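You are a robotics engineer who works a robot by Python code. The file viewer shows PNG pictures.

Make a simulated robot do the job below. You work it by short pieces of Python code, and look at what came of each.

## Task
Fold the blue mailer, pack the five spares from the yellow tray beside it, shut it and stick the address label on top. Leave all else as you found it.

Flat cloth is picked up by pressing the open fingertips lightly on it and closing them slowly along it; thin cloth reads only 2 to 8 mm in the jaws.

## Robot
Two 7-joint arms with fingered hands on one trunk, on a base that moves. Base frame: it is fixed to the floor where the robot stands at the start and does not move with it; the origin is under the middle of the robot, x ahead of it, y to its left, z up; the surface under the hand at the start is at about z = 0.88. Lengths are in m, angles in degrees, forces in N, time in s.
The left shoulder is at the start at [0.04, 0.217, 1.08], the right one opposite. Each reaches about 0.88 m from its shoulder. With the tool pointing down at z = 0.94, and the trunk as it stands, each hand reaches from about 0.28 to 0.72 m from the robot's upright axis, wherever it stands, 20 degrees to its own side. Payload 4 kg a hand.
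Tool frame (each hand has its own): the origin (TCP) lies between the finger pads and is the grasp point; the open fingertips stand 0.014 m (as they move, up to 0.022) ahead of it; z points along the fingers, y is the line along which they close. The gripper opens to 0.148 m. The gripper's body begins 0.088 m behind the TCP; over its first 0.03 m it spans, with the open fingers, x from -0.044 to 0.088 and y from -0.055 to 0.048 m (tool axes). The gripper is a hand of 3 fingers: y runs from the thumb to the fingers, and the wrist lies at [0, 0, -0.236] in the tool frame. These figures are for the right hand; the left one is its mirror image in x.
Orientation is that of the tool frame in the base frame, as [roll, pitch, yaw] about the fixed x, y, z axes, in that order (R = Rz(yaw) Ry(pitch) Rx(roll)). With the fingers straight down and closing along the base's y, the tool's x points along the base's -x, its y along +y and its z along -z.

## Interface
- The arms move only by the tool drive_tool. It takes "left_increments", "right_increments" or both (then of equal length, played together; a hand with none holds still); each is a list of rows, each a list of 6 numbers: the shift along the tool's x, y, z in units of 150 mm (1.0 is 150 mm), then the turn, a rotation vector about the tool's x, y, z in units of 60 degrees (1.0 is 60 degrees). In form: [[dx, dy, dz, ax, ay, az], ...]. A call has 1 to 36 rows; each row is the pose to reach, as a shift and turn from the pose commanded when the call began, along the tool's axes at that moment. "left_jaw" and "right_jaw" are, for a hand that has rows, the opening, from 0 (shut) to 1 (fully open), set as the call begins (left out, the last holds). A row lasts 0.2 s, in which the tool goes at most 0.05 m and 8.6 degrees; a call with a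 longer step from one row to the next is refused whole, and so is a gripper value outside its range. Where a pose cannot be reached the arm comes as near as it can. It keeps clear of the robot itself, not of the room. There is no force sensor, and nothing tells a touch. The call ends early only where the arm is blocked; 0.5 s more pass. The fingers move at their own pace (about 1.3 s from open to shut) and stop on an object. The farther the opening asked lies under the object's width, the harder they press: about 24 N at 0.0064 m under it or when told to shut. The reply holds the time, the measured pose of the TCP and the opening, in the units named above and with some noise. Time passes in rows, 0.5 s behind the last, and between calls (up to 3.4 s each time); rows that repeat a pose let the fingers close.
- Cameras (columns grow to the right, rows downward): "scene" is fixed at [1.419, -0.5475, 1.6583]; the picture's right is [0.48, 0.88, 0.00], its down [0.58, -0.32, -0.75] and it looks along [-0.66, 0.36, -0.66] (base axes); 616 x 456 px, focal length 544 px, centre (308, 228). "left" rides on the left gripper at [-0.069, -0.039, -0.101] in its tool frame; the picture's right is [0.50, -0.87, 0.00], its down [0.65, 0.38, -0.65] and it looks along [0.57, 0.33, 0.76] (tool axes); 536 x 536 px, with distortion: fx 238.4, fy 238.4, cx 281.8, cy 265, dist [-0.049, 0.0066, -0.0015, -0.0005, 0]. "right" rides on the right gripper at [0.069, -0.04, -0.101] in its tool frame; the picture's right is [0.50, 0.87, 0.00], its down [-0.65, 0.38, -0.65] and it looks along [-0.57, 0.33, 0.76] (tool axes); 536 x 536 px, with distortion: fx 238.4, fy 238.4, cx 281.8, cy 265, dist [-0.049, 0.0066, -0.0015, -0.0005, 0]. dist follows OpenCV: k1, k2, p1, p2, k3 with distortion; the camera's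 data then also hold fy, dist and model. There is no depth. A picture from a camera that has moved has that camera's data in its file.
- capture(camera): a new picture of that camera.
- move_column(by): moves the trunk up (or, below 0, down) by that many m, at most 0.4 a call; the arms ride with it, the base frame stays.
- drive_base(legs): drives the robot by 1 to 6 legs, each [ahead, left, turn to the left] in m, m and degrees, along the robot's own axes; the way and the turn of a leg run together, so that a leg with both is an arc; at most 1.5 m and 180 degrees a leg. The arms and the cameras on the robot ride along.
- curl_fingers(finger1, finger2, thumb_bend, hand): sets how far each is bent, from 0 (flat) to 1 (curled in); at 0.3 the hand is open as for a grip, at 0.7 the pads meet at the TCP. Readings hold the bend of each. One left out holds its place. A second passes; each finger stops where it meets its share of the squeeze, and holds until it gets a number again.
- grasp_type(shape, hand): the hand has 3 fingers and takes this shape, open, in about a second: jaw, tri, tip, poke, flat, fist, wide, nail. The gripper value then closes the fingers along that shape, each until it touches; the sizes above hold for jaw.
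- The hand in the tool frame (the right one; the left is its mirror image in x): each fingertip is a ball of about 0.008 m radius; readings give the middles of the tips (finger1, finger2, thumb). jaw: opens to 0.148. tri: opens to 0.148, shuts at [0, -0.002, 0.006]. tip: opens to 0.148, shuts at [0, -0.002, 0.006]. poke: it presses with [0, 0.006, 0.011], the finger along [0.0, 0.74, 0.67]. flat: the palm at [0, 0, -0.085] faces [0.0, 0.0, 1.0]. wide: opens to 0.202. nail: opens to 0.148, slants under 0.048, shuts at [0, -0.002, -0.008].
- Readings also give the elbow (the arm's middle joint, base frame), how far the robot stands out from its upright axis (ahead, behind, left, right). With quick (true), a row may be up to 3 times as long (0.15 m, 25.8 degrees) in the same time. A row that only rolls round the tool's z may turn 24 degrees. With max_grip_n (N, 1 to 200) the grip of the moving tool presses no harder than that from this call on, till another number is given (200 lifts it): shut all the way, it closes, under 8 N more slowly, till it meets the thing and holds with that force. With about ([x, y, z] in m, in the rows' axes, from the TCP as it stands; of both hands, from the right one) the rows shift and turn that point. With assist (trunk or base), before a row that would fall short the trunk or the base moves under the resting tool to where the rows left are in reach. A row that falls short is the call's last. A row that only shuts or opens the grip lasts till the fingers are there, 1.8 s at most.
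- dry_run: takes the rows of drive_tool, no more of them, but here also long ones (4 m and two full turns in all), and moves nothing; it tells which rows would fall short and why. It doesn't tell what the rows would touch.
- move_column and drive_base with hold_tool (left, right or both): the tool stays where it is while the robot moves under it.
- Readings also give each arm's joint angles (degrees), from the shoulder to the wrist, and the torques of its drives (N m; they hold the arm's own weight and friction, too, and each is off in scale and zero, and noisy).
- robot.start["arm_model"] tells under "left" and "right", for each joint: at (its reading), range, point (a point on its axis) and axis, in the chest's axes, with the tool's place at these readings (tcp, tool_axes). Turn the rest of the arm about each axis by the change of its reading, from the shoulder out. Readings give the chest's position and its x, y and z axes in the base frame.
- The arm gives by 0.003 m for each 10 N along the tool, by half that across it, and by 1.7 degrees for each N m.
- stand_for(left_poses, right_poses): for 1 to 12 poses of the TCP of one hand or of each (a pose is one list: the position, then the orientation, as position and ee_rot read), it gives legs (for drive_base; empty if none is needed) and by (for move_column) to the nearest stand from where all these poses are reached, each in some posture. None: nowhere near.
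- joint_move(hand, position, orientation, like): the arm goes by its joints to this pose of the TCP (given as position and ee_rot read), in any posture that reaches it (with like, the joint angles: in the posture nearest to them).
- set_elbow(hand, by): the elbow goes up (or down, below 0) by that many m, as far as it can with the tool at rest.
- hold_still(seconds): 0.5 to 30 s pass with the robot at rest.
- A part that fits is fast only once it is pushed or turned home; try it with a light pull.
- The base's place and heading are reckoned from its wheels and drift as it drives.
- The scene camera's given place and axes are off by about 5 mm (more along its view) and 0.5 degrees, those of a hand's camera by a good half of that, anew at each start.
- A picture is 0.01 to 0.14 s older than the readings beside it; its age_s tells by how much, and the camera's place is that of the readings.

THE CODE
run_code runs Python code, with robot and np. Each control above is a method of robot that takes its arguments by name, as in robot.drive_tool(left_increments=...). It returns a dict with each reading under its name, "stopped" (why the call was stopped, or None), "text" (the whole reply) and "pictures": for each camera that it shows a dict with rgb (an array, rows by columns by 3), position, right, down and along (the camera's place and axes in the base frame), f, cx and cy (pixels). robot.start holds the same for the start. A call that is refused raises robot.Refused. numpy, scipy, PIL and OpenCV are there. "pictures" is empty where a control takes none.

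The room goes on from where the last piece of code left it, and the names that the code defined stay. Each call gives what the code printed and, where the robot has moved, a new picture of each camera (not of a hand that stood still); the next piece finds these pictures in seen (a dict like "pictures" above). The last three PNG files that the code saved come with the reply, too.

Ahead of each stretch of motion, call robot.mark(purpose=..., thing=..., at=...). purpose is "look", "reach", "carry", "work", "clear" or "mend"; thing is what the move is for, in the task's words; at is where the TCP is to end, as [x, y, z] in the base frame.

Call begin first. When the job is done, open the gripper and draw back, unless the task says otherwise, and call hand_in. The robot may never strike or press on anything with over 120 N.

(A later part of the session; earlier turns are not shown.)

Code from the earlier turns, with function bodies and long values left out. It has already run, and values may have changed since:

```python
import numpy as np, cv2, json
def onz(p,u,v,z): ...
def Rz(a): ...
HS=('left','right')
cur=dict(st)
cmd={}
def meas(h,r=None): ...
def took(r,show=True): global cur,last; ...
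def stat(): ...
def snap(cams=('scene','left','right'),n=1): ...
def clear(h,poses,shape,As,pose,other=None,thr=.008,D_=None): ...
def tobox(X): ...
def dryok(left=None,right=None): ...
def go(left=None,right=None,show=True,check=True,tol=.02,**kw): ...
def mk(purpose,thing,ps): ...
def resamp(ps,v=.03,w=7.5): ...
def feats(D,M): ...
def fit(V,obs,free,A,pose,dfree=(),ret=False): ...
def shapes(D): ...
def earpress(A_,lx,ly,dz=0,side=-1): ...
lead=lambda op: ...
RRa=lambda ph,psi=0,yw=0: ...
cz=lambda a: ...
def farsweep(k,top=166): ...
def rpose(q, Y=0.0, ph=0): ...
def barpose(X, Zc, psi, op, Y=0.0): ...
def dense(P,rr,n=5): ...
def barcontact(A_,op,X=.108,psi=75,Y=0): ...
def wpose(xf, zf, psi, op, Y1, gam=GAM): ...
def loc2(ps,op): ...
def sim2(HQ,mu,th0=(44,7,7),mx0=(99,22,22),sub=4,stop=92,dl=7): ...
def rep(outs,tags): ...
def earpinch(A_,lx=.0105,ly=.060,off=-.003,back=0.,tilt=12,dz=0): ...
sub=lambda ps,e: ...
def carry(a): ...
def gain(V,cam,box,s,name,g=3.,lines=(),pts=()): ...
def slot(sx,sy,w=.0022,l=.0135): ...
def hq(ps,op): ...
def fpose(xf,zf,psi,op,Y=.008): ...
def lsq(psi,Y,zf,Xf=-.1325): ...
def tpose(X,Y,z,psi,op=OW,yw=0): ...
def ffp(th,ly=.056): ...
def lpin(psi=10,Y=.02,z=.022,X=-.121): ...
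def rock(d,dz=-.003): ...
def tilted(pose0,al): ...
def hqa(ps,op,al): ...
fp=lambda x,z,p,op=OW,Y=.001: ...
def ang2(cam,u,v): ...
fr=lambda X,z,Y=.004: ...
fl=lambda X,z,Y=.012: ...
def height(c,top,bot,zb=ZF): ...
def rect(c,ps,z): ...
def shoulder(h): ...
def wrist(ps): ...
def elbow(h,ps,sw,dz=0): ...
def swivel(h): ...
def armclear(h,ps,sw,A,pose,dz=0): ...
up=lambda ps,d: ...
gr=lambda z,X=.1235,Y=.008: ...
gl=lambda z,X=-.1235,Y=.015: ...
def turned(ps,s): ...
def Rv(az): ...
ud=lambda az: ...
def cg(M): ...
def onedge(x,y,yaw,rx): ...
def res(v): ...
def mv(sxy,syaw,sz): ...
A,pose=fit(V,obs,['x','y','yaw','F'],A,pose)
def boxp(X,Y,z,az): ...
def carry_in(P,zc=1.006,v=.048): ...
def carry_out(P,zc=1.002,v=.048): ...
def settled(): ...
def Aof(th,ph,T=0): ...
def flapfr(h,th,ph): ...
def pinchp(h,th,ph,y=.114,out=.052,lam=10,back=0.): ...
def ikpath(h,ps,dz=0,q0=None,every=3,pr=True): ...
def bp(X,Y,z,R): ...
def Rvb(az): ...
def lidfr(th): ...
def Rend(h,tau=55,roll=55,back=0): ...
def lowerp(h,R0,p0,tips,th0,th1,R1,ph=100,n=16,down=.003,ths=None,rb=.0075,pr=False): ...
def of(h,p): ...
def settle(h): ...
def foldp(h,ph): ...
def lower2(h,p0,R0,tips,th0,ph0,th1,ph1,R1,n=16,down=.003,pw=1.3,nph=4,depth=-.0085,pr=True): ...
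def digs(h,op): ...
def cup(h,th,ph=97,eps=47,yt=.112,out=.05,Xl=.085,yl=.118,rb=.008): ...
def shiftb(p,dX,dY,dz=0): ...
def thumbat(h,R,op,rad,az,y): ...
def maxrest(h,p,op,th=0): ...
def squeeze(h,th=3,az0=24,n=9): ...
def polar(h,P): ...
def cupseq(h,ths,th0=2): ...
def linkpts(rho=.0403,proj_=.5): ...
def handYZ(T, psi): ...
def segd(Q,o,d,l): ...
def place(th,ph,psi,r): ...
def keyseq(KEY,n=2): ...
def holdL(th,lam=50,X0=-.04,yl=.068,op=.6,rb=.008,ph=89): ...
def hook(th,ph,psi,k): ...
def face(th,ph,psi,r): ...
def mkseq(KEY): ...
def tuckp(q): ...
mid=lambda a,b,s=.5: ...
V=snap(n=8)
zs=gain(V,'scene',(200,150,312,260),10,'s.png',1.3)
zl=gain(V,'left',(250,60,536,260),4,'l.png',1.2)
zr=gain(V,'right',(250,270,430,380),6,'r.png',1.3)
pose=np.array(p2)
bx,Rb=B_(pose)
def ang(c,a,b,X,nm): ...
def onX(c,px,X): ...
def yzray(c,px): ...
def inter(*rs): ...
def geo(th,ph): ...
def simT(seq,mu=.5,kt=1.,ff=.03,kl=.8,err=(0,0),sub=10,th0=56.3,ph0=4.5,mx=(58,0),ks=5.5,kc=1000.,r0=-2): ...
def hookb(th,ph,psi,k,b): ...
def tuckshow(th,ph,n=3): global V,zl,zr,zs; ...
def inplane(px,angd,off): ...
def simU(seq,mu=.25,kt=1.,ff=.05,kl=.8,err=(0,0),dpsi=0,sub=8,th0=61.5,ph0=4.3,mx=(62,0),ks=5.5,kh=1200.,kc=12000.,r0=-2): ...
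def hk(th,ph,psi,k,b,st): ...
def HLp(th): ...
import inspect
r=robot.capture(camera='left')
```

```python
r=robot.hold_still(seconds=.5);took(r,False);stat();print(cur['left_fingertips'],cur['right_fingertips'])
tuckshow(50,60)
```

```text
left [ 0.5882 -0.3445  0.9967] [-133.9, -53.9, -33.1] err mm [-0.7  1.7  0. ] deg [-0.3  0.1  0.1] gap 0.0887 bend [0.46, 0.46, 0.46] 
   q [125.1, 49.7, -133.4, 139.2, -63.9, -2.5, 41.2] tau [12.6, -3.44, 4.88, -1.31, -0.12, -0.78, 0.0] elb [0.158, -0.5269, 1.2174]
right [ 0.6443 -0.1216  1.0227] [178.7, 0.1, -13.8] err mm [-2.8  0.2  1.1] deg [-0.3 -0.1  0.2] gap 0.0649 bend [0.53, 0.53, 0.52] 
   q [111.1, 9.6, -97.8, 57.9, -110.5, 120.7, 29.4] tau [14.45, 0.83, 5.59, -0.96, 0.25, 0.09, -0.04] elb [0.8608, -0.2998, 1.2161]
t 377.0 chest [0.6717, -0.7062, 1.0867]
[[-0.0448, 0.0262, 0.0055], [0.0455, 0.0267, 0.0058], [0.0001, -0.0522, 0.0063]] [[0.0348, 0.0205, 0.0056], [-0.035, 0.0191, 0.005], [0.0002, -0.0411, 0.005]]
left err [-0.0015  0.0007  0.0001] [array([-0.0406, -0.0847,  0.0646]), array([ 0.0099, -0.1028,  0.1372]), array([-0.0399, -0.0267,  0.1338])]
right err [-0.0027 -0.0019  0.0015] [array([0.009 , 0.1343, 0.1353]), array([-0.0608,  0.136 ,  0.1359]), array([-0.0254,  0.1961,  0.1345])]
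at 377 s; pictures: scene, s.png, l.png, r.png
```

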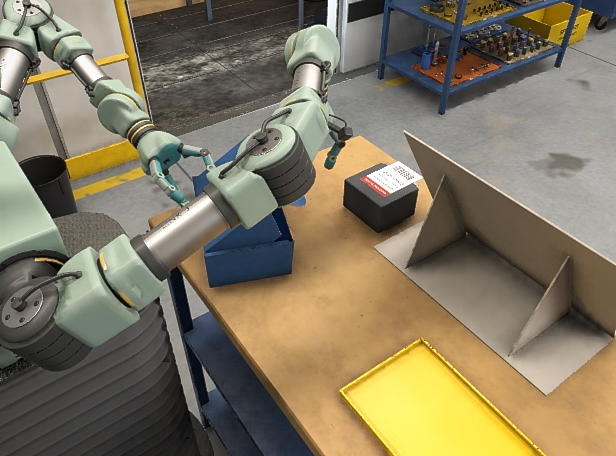

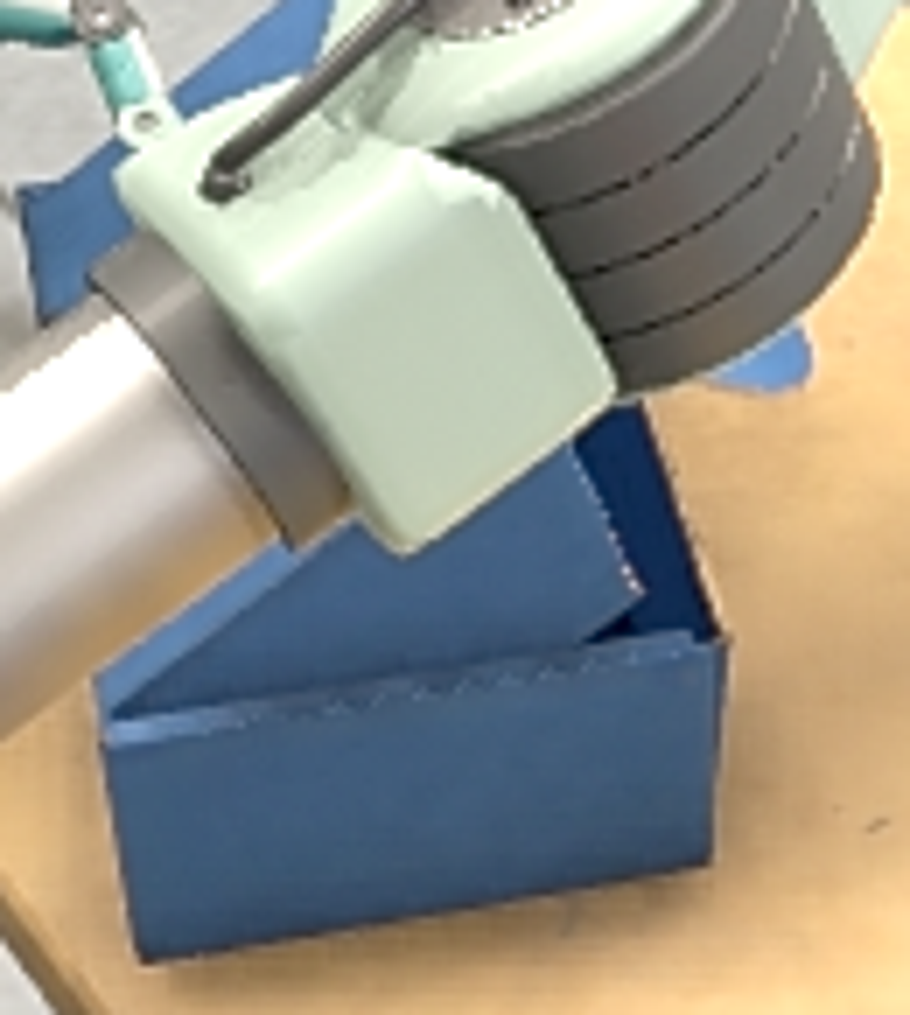

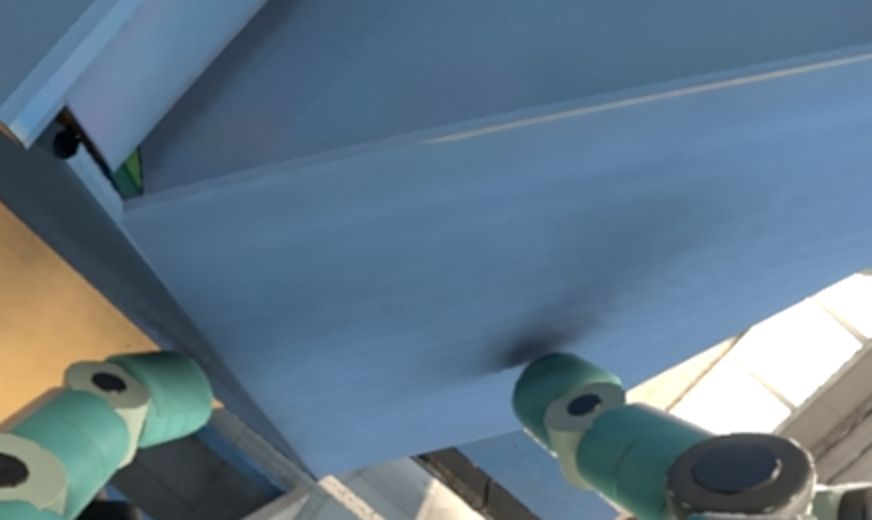

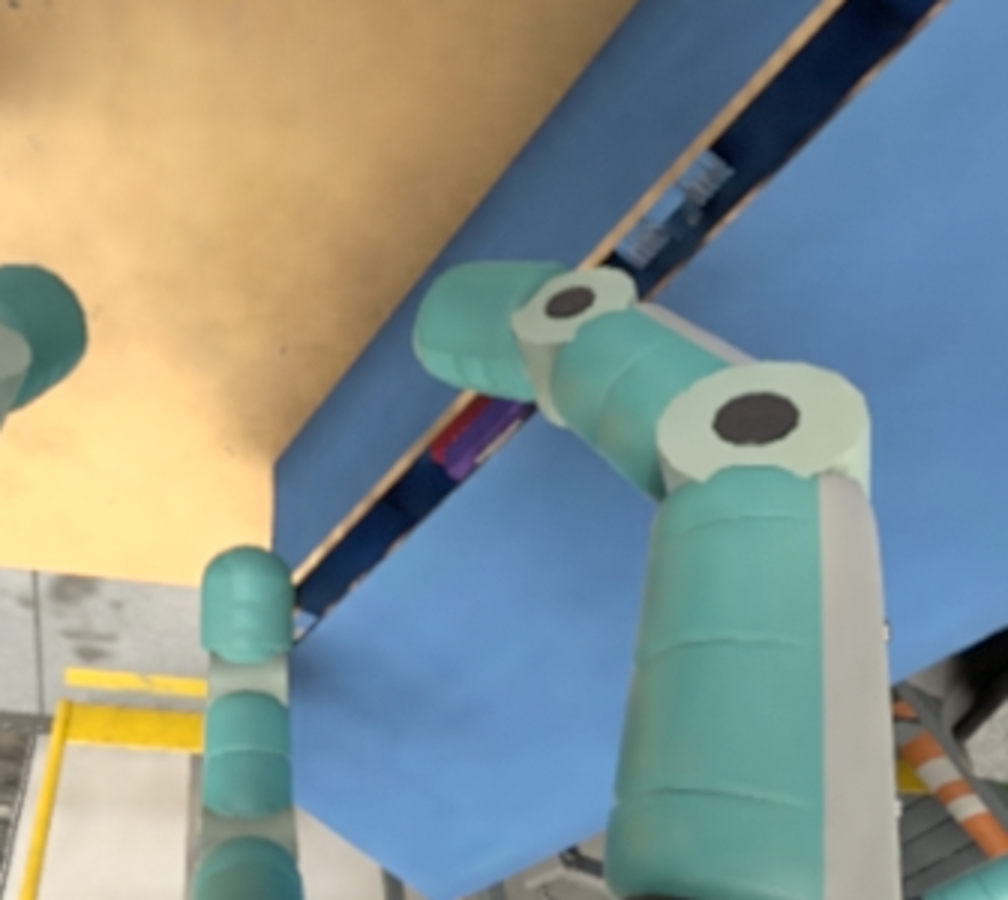

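```python
ang(V['scene'],zs(113,718),zs(358,520),.1116,'lid')
ang(V['scene'],zs(578,642),zs(645,592),.1116,'flap bottom')
ang(V['scene'],zs(140,963),zs(711,863),.1265,'bottom')
print('tip',inter(yzray(V['right'],zr(700,250)),yzray(V['scene'],zs(810,375))))
print([onX(V['scene'],zs(*p),.1265).round(4) for p in [(140,963),(711,863),(730,640),(105,748)]])
print('Ftop',inter(yzray(V['right'],zr(600,250)),yzray(V['scene'],zs(730,640))))
print('Fbottom',[tobox(onz(V['right'],*zr(*p),.880)).round(4) for p in [(273,467),(635,0)]])
print('J',onX(V['right'],zr(430,905),-.11),'tuck side',onX(V['right'],zr(300,810),-.108))
print('left lid edge');ang(V['left'],zl(125,208),zl(865,55),-.1116,'lid')
```

```text
lid [-0.0755  0.0835] [-0.0076  0.1362] angle 52.2
flap bottom [0.047  0.0808] [0.0656 0.0944] angle 53.8
bottom [-0.0793  0.0067] [0.0784 0.0026] angle 91.5
tip (array([0.116 , 0.1411]), array([-0., -0.]))
[array([-0.0793,  0.0067]), array([0.0784, 0.0026]), array([0.0848, 0.086 ]), array([-0.0789,  0.0878])]
Ftop (array([0.0868, 0.0779]), array([-0., -0.]))
Fbottom [array([-0.1224,  0.0829, -0.0026]), array([ 0.0776,  0.0817, -0.0026])]
J [0.0507 0.1739] tuck side [0.0915 0.1574]
left lid edge
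lid [-0.0703  0.0807] [-0.0085  0.1284] angle 52.3
at 377 s; pictures: none, as the robot has not moved
```

```python
def fc(th,ph,psi,r): return np.r_[face(th,ph,psi,r),psi,0]
q0=hk(63.3,35,-1,.011,.013,0)
seq=[q0,hk(52.3,72,-5,.011,.001,0),hk(52.3,86,-9,.011,.001,0),hk(52.3,100,-12,.008,.001,0),fc(52.3,110,-15,.068),fc(52.3,116,-17,.052)]
print(hk(52.3,62,-1,.011,0,0).round(4),hk(52.3,57,-1,.011,0,0).round(4))
for q in seq: print(q.round(4),handYZ(q[:2],q[2])[0].round(4))
Rr=resamp([cmd['right']]+[of('right',tuckp(q)) for q in seq[1:]],v=.008,w=3)
print(len(Rr));print(dryok(None,Rr))
clear('right',[tuckp(seq[-1]),tuckp(seq[-2]),tuckp(seq[-3])],.436,[Aof(52.3,89,116),Aof(52.3,89,110),Aof(52.3,89,100)],pose,other=('left',cmd['left'],.6),thr=.012)
```

```text
[ 0.1458  0.148  -1.      0.    ] [ 0.1481  0.1539 -1.      0.    ]
[ 0.1542  0.139  -1.      0.    ] [0.134  0.1333]
[ 0.1388  0.1342 -5.      0.    ] [0.1182 0.13  ]
[ 0.1272  0.1184 -9.      0.    ] [0.1063 0.1157]
[  0.1119   0.1093 -12.       0.    ] [0.091  0.1077]
[  0.0982   0.1162 -15.       0.    ] [0.0772 0.1156]
[  0.0884   0.1281 -17.       0.    ] [0.0674 0.1283]
11
(True, 'every row is in reach\nright fingertips at the last pose, as now bent (base frame): [[0.657, -0.215, 1.012], [0.589, -0.198, 1.011], [0.637, -0.151, 0.995]]')
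   right ('fingers', 'T') min 0.7 mm at 0 rows 0 - 2
at 377 s; pictures: scene
```

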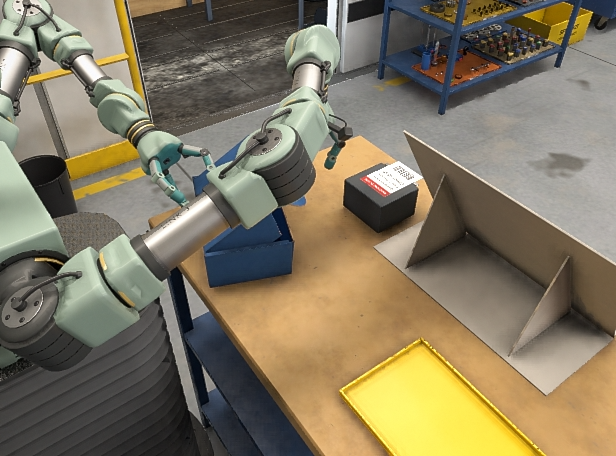

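```python
mk('work','blue mailer (tuck of the lid)',Rr[-1])
go(None,Rr,max_grip_n=14)
def look3():
    global V,zl,zr,zs
    V=snap(n=3);zs=gain(V,'scene',(190,150,320,295),7,'s.png',1.3);zl=gain(V,'left',(0,0,536,300),2,'l.png',1.3);zr=gain(V,'right',(200,0,536,400),2.5,'r.png',1.3)
    for h in HS: print(h,'err',tobox(settle(h))-tobox(cmd[h][0]),[tobox(settle(h)+meas(h)[1]@d).round(4) for d in np.array(cur[h+'_fingertips'])])
look3()
```

```text
left [ 0.587  -0.3473  1.0026] [-130.5, -52.9, -35.8] err mm [-1.9 -1.1  5.9] deg [1.  0.7 1.9] gap 0.0876 bend [0.46, 0.46, 0.46] 
   q [126.3, 50.0, -134.3, 139.9, -64.2, -4.0, 40.7] tau [7.8, -4.49, -0.55, -4.01, 0.68, 1.68, 0.58] elb [0.1595, -0.5321, 1.218]
right [ 0.6271 -0.1858  1.0076] [163.5, -0.2, -13.8] err mm [-4.5  0.  -3.1] deg [0.5 0.1 0.3] gap 0.065 bend [0.53, 0.53, 0.52] 
   q [107.6, 10.6, -95.1, 60.9, -102.9, 126.6, 30.6] tau [17.13, 0.67, 8.66, 0.04, 1.66, 2.44, -0.15] elb [0.867, -0.2896, 1.1964]
t 379.8 chest [0.6704, -0.7075, 1.0874]
Traceback (most recent call last):
  File "code266", line 7, in <module>
    look3()
    ~~~~~^^
  File "code266", line 5, in look3
    V=snap(n=3);zs=gain(V,'scene',(190,150,320,295),7,'s.png',1.3);zl=gain(V,'left',(0,0,536,300),2,'l.png',1.3);zr=gain(V,'right',(200,0,536,400),2.5,'r.png',1.3)
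                                                                                                                    ~~~~^^^^^^^^^^^^^^^^^^^^^^^^^^^^^^^^^^^^^^^^^^^
  File "code113", line 3, in gain
    q=dict(V[cam]);q['rgb']=np.clip(255*(np.asarray(q['rgb'],float)*g/255)**.8,0,255).astype(np.uint8);zoom(q,box,s,name,pts,lines);return Z(box[:2],s)
                                                                                                       ~~~~^^^^^^^^^^^^^^^^^^^^^^^^
  File "code4", line 7, in zoom
    im=Image.fromarray(p['rgb']).crop(box); im=np.array(im.resize((im.width*s,im.height*s),Image.BICUBIC))
                                                        ~~~~~~~~~^^^^^^^^^^^^^^^^^^^^^^^^^^^^^^^^^^^^^^^^
TypeError: 'float' object cannot be interpreted as an integer
at 380 s; pictures: scene, right, left, s.png, l.png
```

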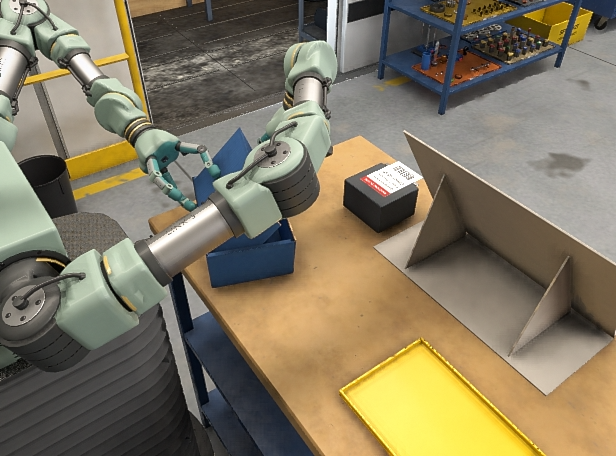

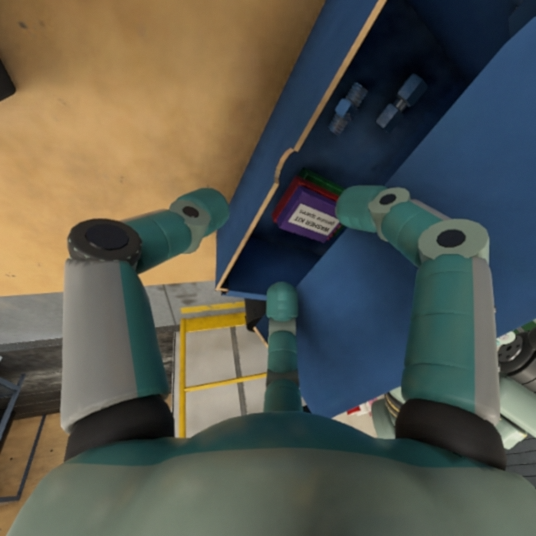

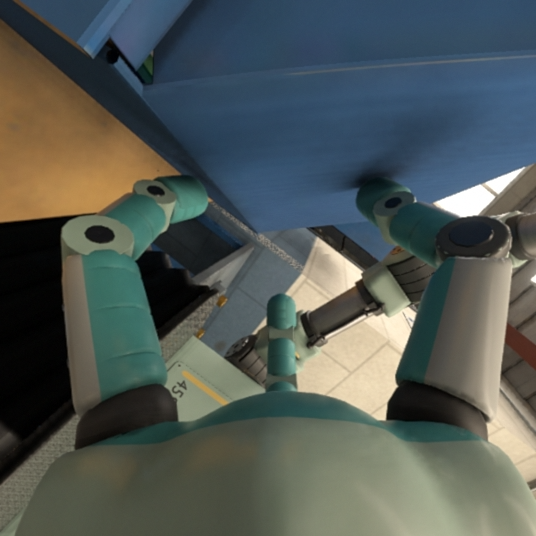

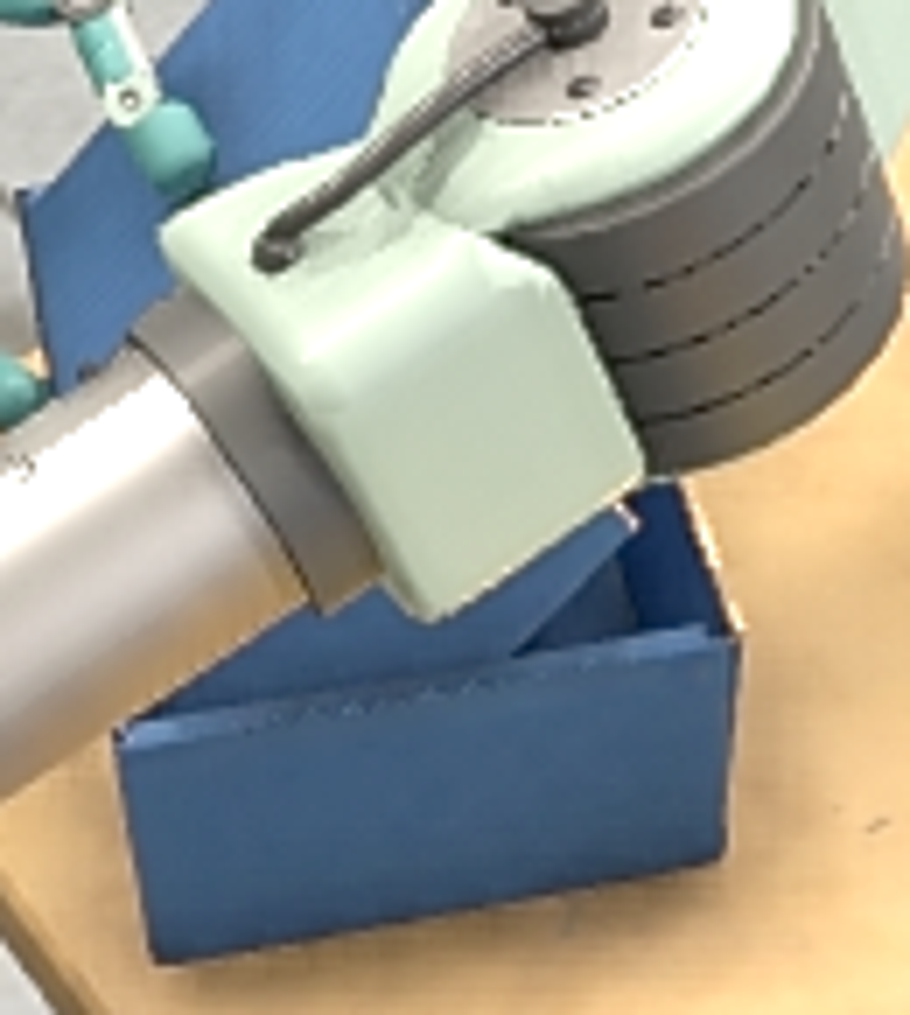

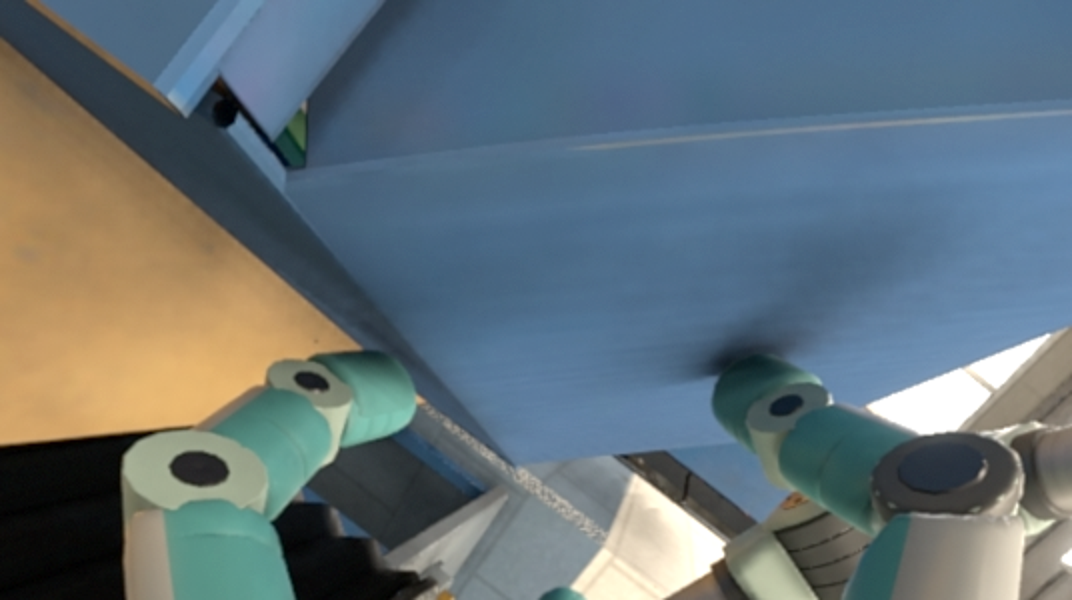

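```python
def look3():
    global V,zl,zr,zs
    V=snap(n=3);zs=gain(V,'scene',(190,115,320,295),6,'s.png',1.3);zl=gain(V,'left',(0,0,536,300),2,'l.png',1.3);zr=gain(V,'right',(180,0,536,430),2,'r.png',1.8)
    for h in HS: print(h,'err',tobox(settle(h))-tobox(cmd[h][0]),[tobox(settle(h)+meas(h)[1]@d).round(4) for d in np.array(cur[h+'_fingertips'])])
ang(V['scene'],zs(515,655),zs(637,528),.1116,'flap bottom')
ang(V['scene'],zs(156,963),zs(725,858),.1265,'bottom')
ang(V['left'],zl(290,180),zl(1060,118),-.1116,'lid')
print([onX(V['scene'],zs(*p),.1265).round(4) for p in [(156,963),(725,858),(742,638),(118,750)]])
look3()
```

```text
flap bottom [0.03   0.0802] [0.064  0.1173] angle 42.6
bottom [-0.0751  0.0055] [0.0824 0.0036] angle 90.7
lid [-0.0705  0.0827] [-0.0178  0.1403] angle 42.5
[array([-0.0751,  0.0055]), array([0.0824, 0.0036]), array([0.088 , 0.0859]), array([-0.0758,  0.0863])]
left err [-0.0011 -0.0005  0.0062] [array([-0.0408, -0.083 ,  0.0708]), array([ 0.0104, -0.1048,  0.142 ]), array([-0.0394, -0.0287,  0.1418])]
right err [-0.0032 -0.0012 -0.0027] [array([0.0085, 0.0707, 0.1258]), array([-0.0613,  0.0704,  0.1259]), array([-0.0258,  0.128 ,  0.1089])]
at 380 s; pictures: s.png, l.png, r.png
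```

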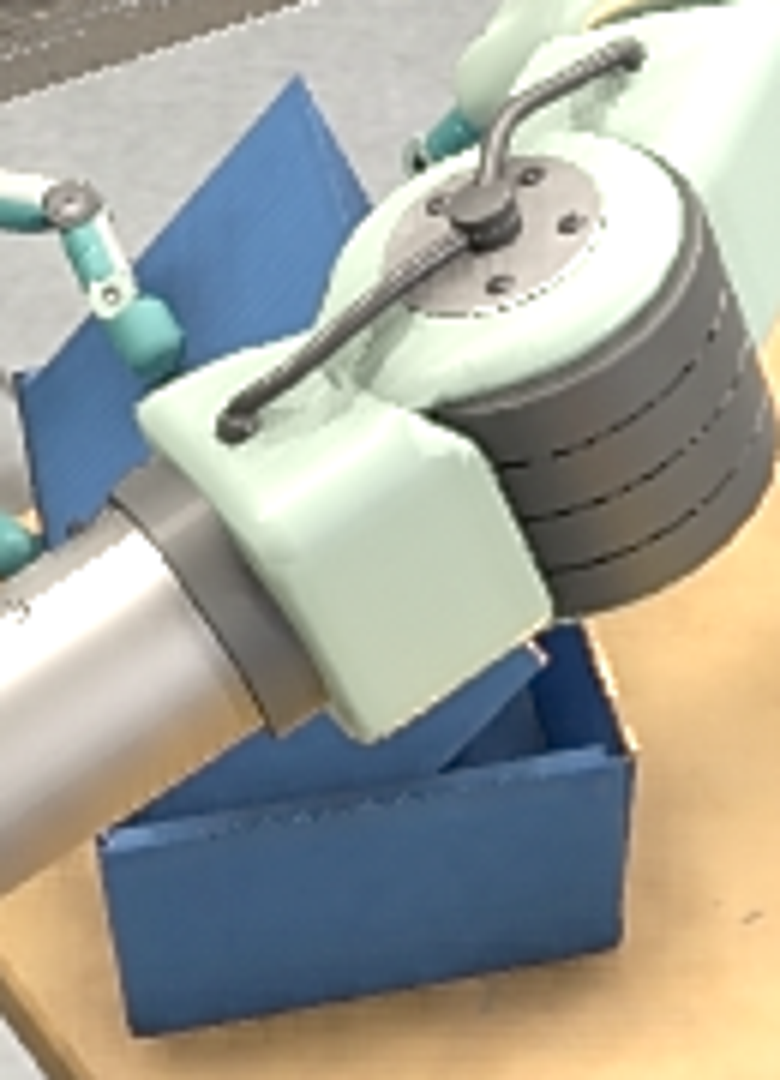

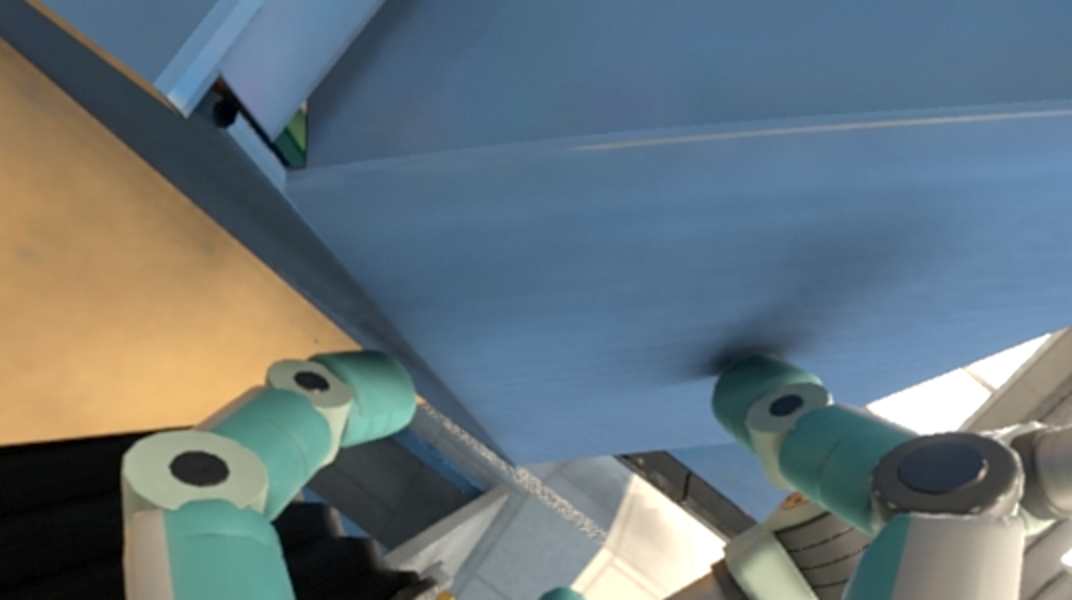

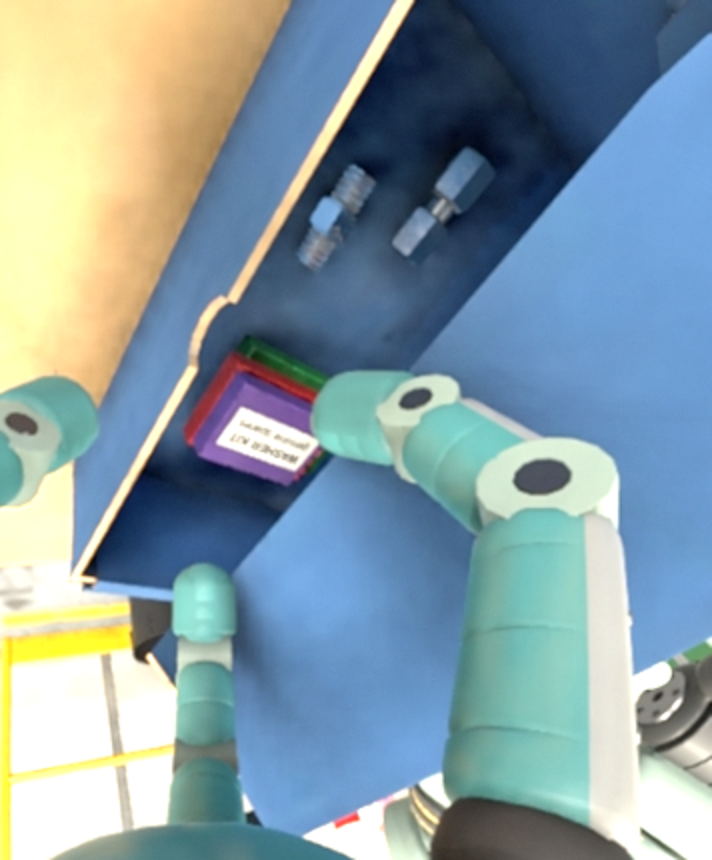

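```python
print('edge rays',[yzray(V['right'],zr(*p)) for p in [(640,97),(520,232),(412,365),(300,497),(237,568)]])
print('J scene',onX(V['scene'],zs(297,74),-.1116),'J right',onX(V['right'],zr(281,834),-.110))
print('J',inter(yzray(V['scene'],zs(297,74)),yzray(V['right'],zr(281,834))))
print('Ftop',[inter(yzray(V['right'],zr(*p)),yzray(V['scene'],zs(637,748))) for p in [(405,0),(240,290),(185,380),(80,570)]])
print('Ftop z',[tobox(onz(V['right'],*zr(*p),.8826+.0815)).round(4) for p in [(405,0),(232,298),(192,368),(78,577)]])
print('Fbottom',[tobox(onz(V['right'],*zr(*p),.880)).round(4) for p in [(290,0),(100,400)]])
print('kits',[tobox(onz(V['right'],*zr(*p),.8826+z)).round(4) for p,z in [((246,336),.013),((235,352),.026),((185,440),.026),((243,375),.038),((196,452),.038)]])
print('nipple',[tobox(onz(V['right'],*zr(*p),.8826+.008)).round(4) for p in [(362,172),(308,262)]])
zr2=gain(V,'right',(250,130,470,380),4,'r2.png',2.2)
```

```text
edge rays [(array([0.1545, 0.2111]), array([-0.7274, -0.6862])), (array([0.1545, 0.2111]), array([-0.7231, -0.6908])), (array([0.1545, 0.2111]), array([-0.728 , -0.6856])), (array([0.1545, 0.2111]), array([-0.7304, -0.683 ])), (array([0.1545, 0.2111]), array([-0.7291, -0.6844]))]
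J scene [0.033  0.1954] J right [0.0262 0.1919]
J (array([0.0335, 0.193 ]), array([ 0., -0.]))
Ftop [(array([0.0903, 0.0822]), array([0., 0.])), (array([0.09  , 0.0833]), array([0., 0.])), (array([0.0903, 0.0821]), array([0., 0.])), (array([0.09  , 0.0834]), array([0., 0.]))]
Ftop z [array([0.0809, 0.0899, 0.0815]), array([0.0125, 0.09  , 0.0815]), array([-0.0108,  0.09  ,  0.0815]), array([-0.1167,  0.0882,  0.0815])]
Fbottom [array([ 0.0849,  0.0838, -0.0026]), array([-0.0781,  0.0838, -0.0026])]
kits [array([-0.014 ,  0.0403,  0.013 ]), array([-0.0186,  0.0482,  0.026 ]), array([-0.0683,  0.0462,  0.026 ]), array([-0.0222,  0.0459,  0.038 ]), array([-0.0657,  0.0446,  0.038 ])]
nipple [array([0.061, 0.032, 0.008]), array([0.0243, 0.0306, 0.008 ])]
at 380 s; pictures: r2.png
```

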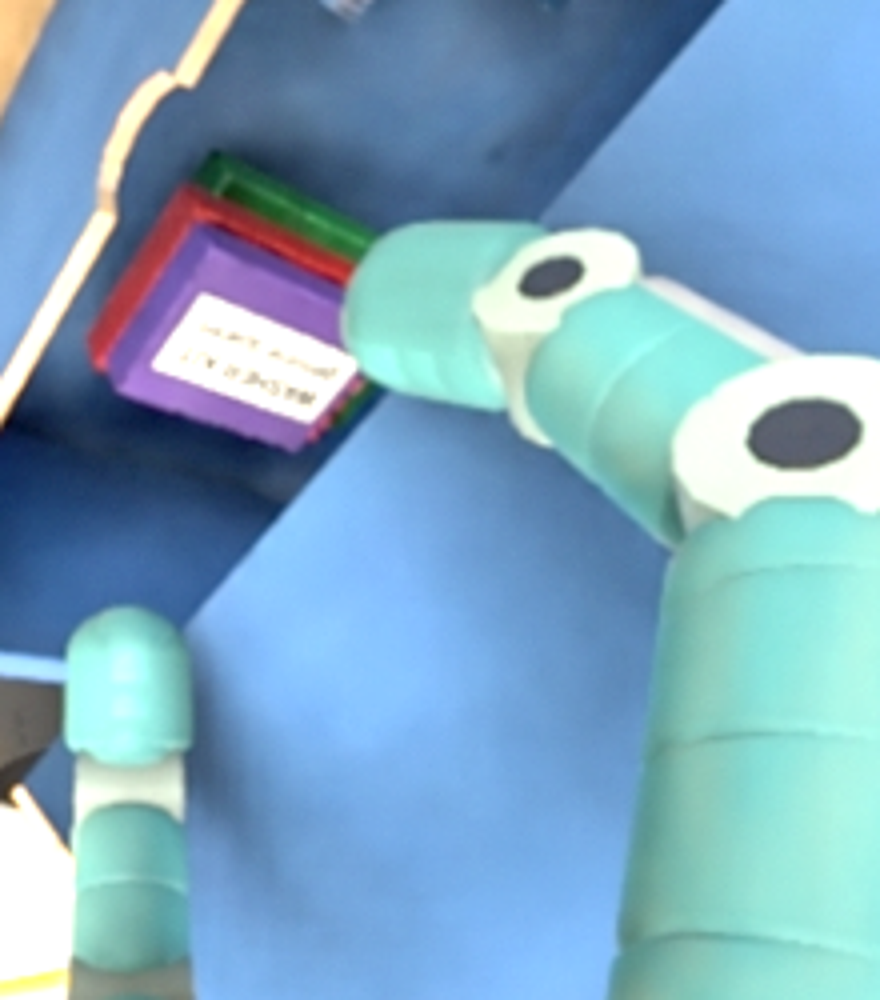

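```python
H0=np.array([-.0725,.0833])
def ballq(Y,z,psi): return np.r_[np.array([Y,z])-handYZ((0,0),psi)[0],psi,0]
qa=ballq(.078,.131,-18)
print(fc(53,108,-18,.047).round(4),qa.round(4))
n=7
Rr=[mid(cmd['right'],of('right',tuckp(qa)),min(1,(i+1)/5)) for i in range(n)]
Lr=[shiftb(HLp(t),0,.0015,0) for t in np.linspace(51,57,n+1)[1:]]
mk('work','blue mailer (lid)',Lr[-1])
go(Lr,Rr,max_grip_n=30)
look3()
```

```text
[  0.0969   0.1342 -18.       0.    ] [  0.099    0.1305 -18.       0.    ]
left [ 0.587  -0.3431  1.0015] [-136.3, -54.2, -31.3] err mm [-2.8 -0.5  6.4] deg [1.1 0.9 2.3] gap 0.0895 bend [0.46, 0.46, 0.46] 
   q [122.8, 51.1, -128.0, 137.9, -64.5, 3.6, 41.1] tau [6.13, -4.98, -0.43, -3.49, 0.5, 2.35, 0.72] elb [0.1544, -0.5296, 1.2058]
right [ 0.6315 -0.173   1.0127] [162.4, -0.2, -13.7] err mm [-2.6  2.5 -0.4] deg [0.4 0.2 0.2] gap 0.065 bend [0.52, 0.52, 0.52] 
   q [108.1, 9.3, -97.2, 55.6, -102.5, 128.8, 25.2] tau [17.43, 0.35, 7.79, -0.89, 1.53, 2.46, -0.1] elb [0.8601, -0.291, 1.1982]
t 381.7 chest [0.67, -0.7077, 1.0874]
left err [-0.001  -0.0004  0.0077] [array([-0.0408, -0.0824,  0.0695]), array([ 0.0104, -0.0997,  0.1438]), array([-0.0392, -0.0236,  0.1387])]
right err [-0.0016 -0.0009 -0.0025] [array([0.0109, 0.0799, 0.129 ]), array([-0.0596,  0.0806,  0.1274]), array([-0.0243,  0.1386,  0.1108])]
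at 382 s; pictures: scene, right, left, s.png, l.png, r.png
```

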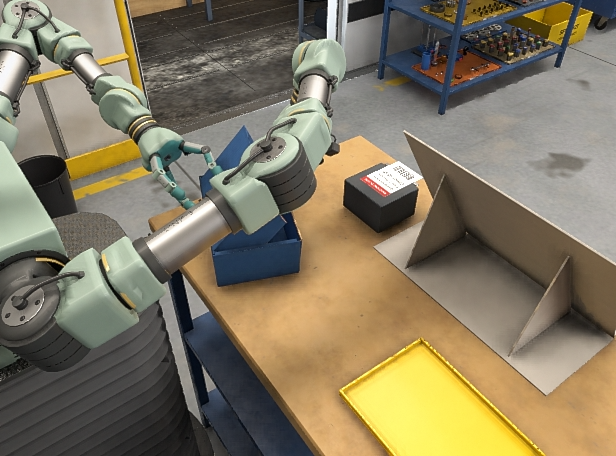

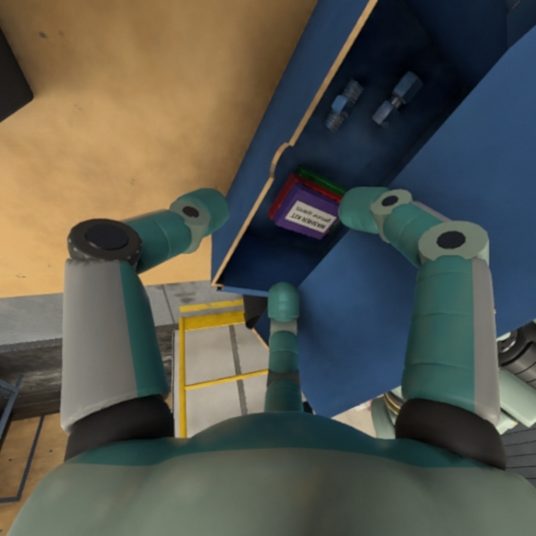

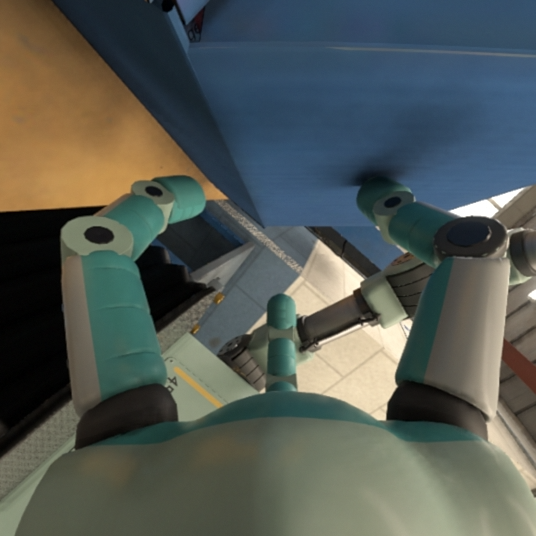

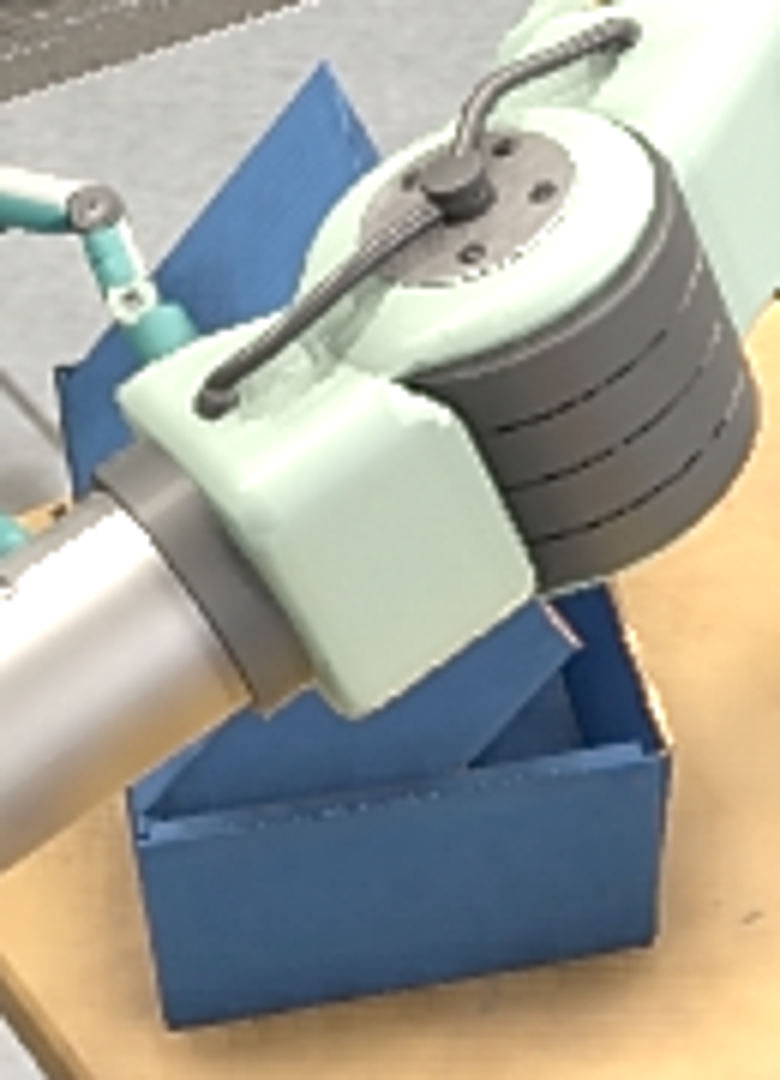

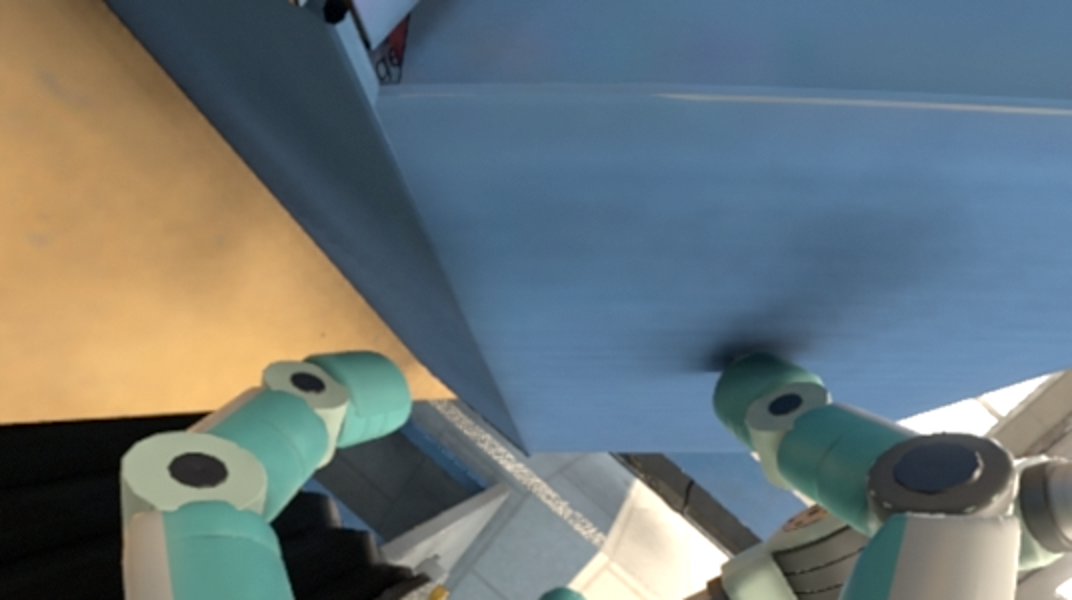

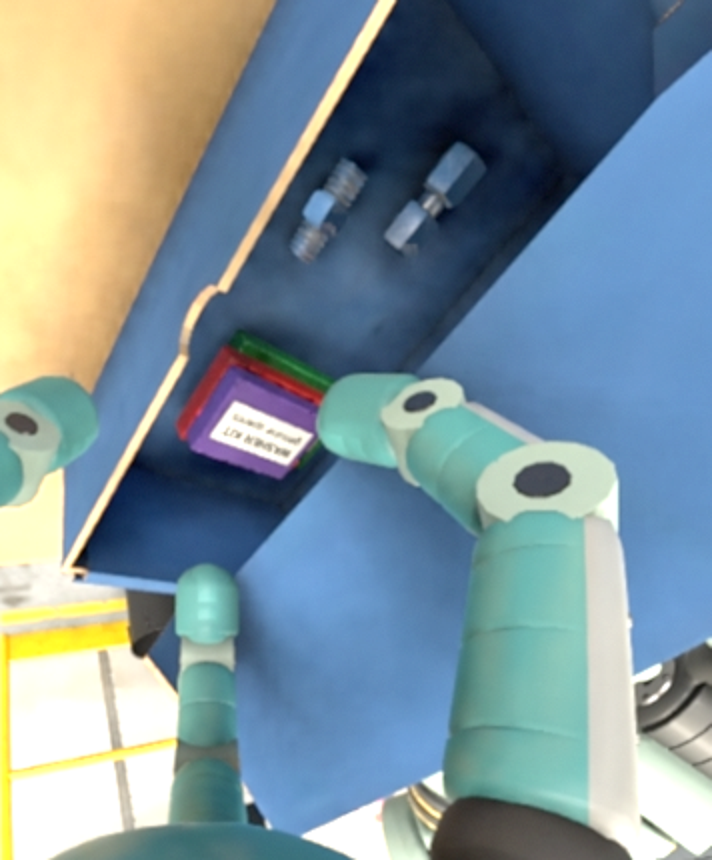

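```python
print('edge rays',[yzray(V['right'],zr(*p)) for p in [(655,97),(520,252),(420,368),(300,503),(238,572)]])
print('J',inter(yzray(V['scene'],zs(325,62)),yzray(V['right'],zr(279,832))))
print('Ftop z',[tobox(onz(V['right'],*zr(*p),.8826+.0825)).round(4) for p in [(390,0),(221,288),(182,358),(68,568)]])
print('Fbottom',[tobox(onz(V['right'],*zr(*p),.880)).round(4) for p in [(276,0),(92,395)]])
ang(V['scene'],zs(470,765),zs(580,648),.1116,'flap bottom')
ang(V['scene'],zs(170,1028),zs(655,942),.1265,'bottom')
ang(V['left'],zl(380,97),zl(1060,115),-.1116,'lid')
print([onX(V['scene'],zs(*p),.1265).round(4) for p in [(170,1028),(655,942),(670,752),(138,848)]])
print('Bbottom',[tobox(onz(V['left'],*zl(*p),.880)).round(4) for p in [(105,0),(250,165),(450,398)]])
print('hinge',[yzray(V['left'],zl(*p)) for p in [(376,100),(450,275),(526,452)]])
print('hinge',inter(yzray(V['left'],zl(450,275)),yzray(V['scene'],zs(133,795))),inter(yzray(V['left'],zl(450,275)),yzray(V['scene'],zs(62,395))))
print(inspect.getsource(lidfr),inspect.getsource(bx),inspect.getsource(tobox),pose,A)
```

```text
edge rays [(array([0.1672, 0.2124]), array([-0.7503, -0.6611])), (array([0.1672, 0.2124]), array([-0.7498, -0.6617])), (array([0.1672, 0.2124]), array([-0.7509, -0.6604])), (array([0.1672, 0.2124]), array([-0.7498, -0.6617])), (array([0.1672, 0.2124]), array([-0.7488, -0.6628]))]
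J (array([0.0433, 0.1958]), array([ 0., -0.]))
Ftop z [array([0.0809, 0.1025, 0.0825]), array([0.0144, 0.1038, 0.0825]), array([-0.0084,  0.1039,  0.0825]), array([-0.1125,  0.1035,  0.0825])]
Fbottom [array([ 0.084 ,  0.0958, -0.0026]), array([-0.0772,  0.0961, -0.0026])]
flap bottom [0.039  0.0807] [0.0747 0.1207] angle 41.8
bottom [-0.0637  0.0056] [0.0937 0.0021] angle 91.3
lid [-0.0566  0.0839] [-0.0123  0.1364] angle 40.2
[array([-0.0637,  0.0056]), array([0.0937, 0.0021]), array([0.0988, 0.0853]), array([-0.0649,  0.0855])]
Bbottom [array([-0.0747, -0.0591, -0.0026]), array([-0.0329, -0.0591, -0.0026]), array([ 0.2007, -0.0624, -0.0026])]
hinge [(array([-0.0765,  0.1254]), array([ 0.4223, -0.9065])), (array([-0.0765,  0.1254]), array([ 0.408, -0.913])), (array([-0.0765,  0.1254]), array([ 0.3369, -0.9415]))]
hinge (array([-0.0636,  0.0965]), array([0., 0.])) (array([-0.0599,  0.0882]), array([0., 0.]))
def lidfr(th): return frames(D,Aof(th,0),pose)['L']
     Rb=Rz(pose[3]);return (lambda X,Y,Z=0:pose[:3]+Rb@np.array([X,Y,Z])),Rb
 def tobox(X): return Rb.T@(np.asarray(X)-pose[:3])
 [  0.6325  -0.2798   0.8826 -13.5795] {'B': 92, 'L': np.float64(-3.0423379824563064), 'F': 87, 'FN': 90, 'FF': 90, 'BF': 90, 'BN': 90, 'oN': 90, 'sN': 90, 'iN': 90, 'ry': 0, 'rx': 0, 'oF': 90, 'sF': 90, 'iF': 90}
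at 382 s; pictures: none, as the robot has not moved
```

```python
pose=np.array(pose,float);pose[:3]=bx(0.002,.0135,0);bx,Rb=(lambda p,R:(lambda X,Y,Z=0:p+R@np.array([X,Y,Z]),R))(pose[:3].copy(),Rz(pose[3]))
print(tobox(cmd['right'][0]),tobox(cmd['left'][0]))
XT=-.028
def edge(th,ph):
    o,d,l=geo(np.radians(th),np.radians(ph))[1];return o+l*d
print([edge(t,116).round(4) for t in (41,49,57)])
ks=[ballq(.0715,.1135,-21),ballq(.0745,.095,-24)]
Rr=resamp([cmd['right']]+[of('right',tuckp(q)) for q in ks],v=.0055,w=3);n=len(Rr)
Le=shiftb(HLp(60),-.002,.0015,0)
Lr=[mid(cmd['left'],Le,(i+1)/n) for i in range(n)]
for p in (cmd['left'],Lr[n//2],Lr[-1]): print([tobox(p[0]+p[1]@d).round(4) for d in digs('left',.6)])
L2=[shiftb(HLp(t),-.002,.0015,0) for t in (63,66,69,72,75,78,81)]
for p in L2[::3]: print([tobox(p[0]+p[1]@d).round(4) for d in digs('left',.6)])
print(n,dryok(Lr+L2,Rr+[Rr[-1]]*len(L2)))
clear('right',[tuckp(ks[-1])],.436,[Aof(57,89,116)],pose,other=('left',Le,.6),thr=.012)
clear('left',[Le,L2[3],L2[-1]],.6,[Aof(57,89,116),Aof(68,89,112),Aof(75,89,105)],pose,thr=.012)
```

```text
[-0.025   0.0883  0.1305] [-0.0288 -0.0845  0.1125]
[array([0.0575, 0.1328]), array([0.0631, 0.1142]), array([0.0661, 0.0951])]
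[array([-0.041 , -0.0985,  0.0631]), array([ 0.0095, -0.1108,  0.1375]), array([-0.041 , -0.0359,  0.1288])]
[array([-0.041 , -0.0901,  0.0629]), array([ 0.0095, -0.1006,  0.1376]), array([-0.041 , -0.0259,  0.1271])]
[array([-0.041 , -0.0851,  0.0628]), array([ 0.0095, -0.0945,  0.1376]), array([-0.041 , -0.02  ,  0.1261])]
[array([-0.041 , -0.0851,  0.0623]), array([ 0.0095, -0.0918,  0.1374]), array([-0.041 , -0.0178,  0.1232])]
[array([-0.041 , -0.0852,  0.0601]), array([ 0.0095, -0.0844,  0.1355]), array([-0.041 , -0.0121,  0.114 ])]
[array([-0.041 , -0.0853,  0.0566]), array([ 0.0095, -0.0781,  0.1316]), array([-0.041 , -0.0079,  0.104 ])]
8 (True, 'every row is in reach\nleft fingertips at the last pose, as now bent (base frame): [[0.577, -0.339, 0.938], [0.628, -0.345, 1.014], [0.595, -0.265, 0.986]]\nright fingertips at the last pose, as now bent (base frame): [[0.662, -0.195, 0.978], [0.594, -0.178, 0.978], [0.641, -0.133, 0.955]]')
   right ('fingers', 'F') min 7.8 mm at 0 rows 0 - 0
   right ('fingers', 'T') min 2.0 mm at 0 rows 0 - 0
   left ('thumb', 'L') min -9.5 mm at 2 rows 0 - 2
   left ('fingers', 'B') min -5.3 mm at 1 rows 0 - 2
   left ('fingers', 'L') min 11.8 mm at 0 rows 0 - 0
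at 382 s; pictures: scene
```

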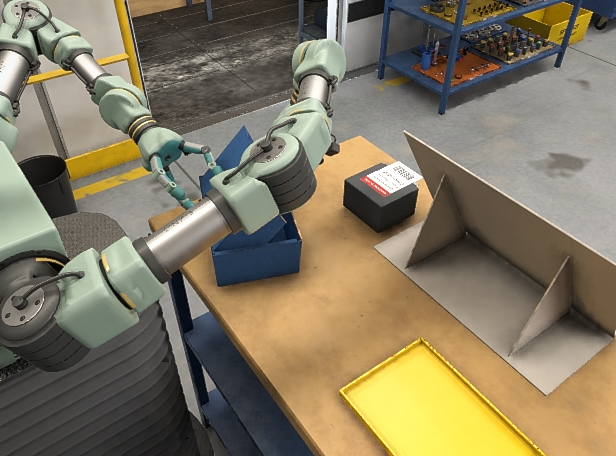

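```python
mk('work','blue mailer (lid and tuck)',Rr[-1])
go(Lr,Rr)
look3()
```

```text
left [ 0.5936 -0.3276  0.9958] [-143.5, -55.2, -25.5] err mm [0.2 0.1 1.6] deg [-0.1  0.2  0.8] gap 0.0889 bend [0.46, 0.46, 0.46] 
   q [118.3, 49.6, -122.3, 133.8, -62.2, 10.1, 39.4] tau [12.17, -3.62, 4.8, -2.84, 0.01, -0.49, 0.16] elb [0.1595, -0.512, 1.1936]
right [ 0.633  -0.166   0.9755] [155.9, -0.1, -13.5] err mm [-3.4 -0.1  0.6] deg [-0.1  0.1 -0. ] gap 0.0662 bend [0.52, 0.52, 0.52] 
   q [103.9, 6.8, -100.5, 46.4, -100.7, 131.8, 16.1] tau [16.1, 0.21, 5.83, -0.92, 0.82, 1.23, 0.0] elb [0.8422, -0.2874, 1.1693]
t 383.9 chest [0.6723, -0.7066, 1.0856]
left err [ 0.0007 -0.0011  0.0024] [array([-0.0413, -0.085 ,  0.0643]), array([ 0.0101, -0.0968,  0.1396]), array([-0.0395, -0.0212,  0.1289])]
right err [-0.0029 -0.0009  0.002 ] [array([0.0078, 0.0765, 0.0976]), array([-0.063 ,  0.0755,  0.0982]), array([-0.0277,  0.1327,  0.073 ])]
at 384 s; pictures: scene, right, left, s.png, l.png, r.png
```

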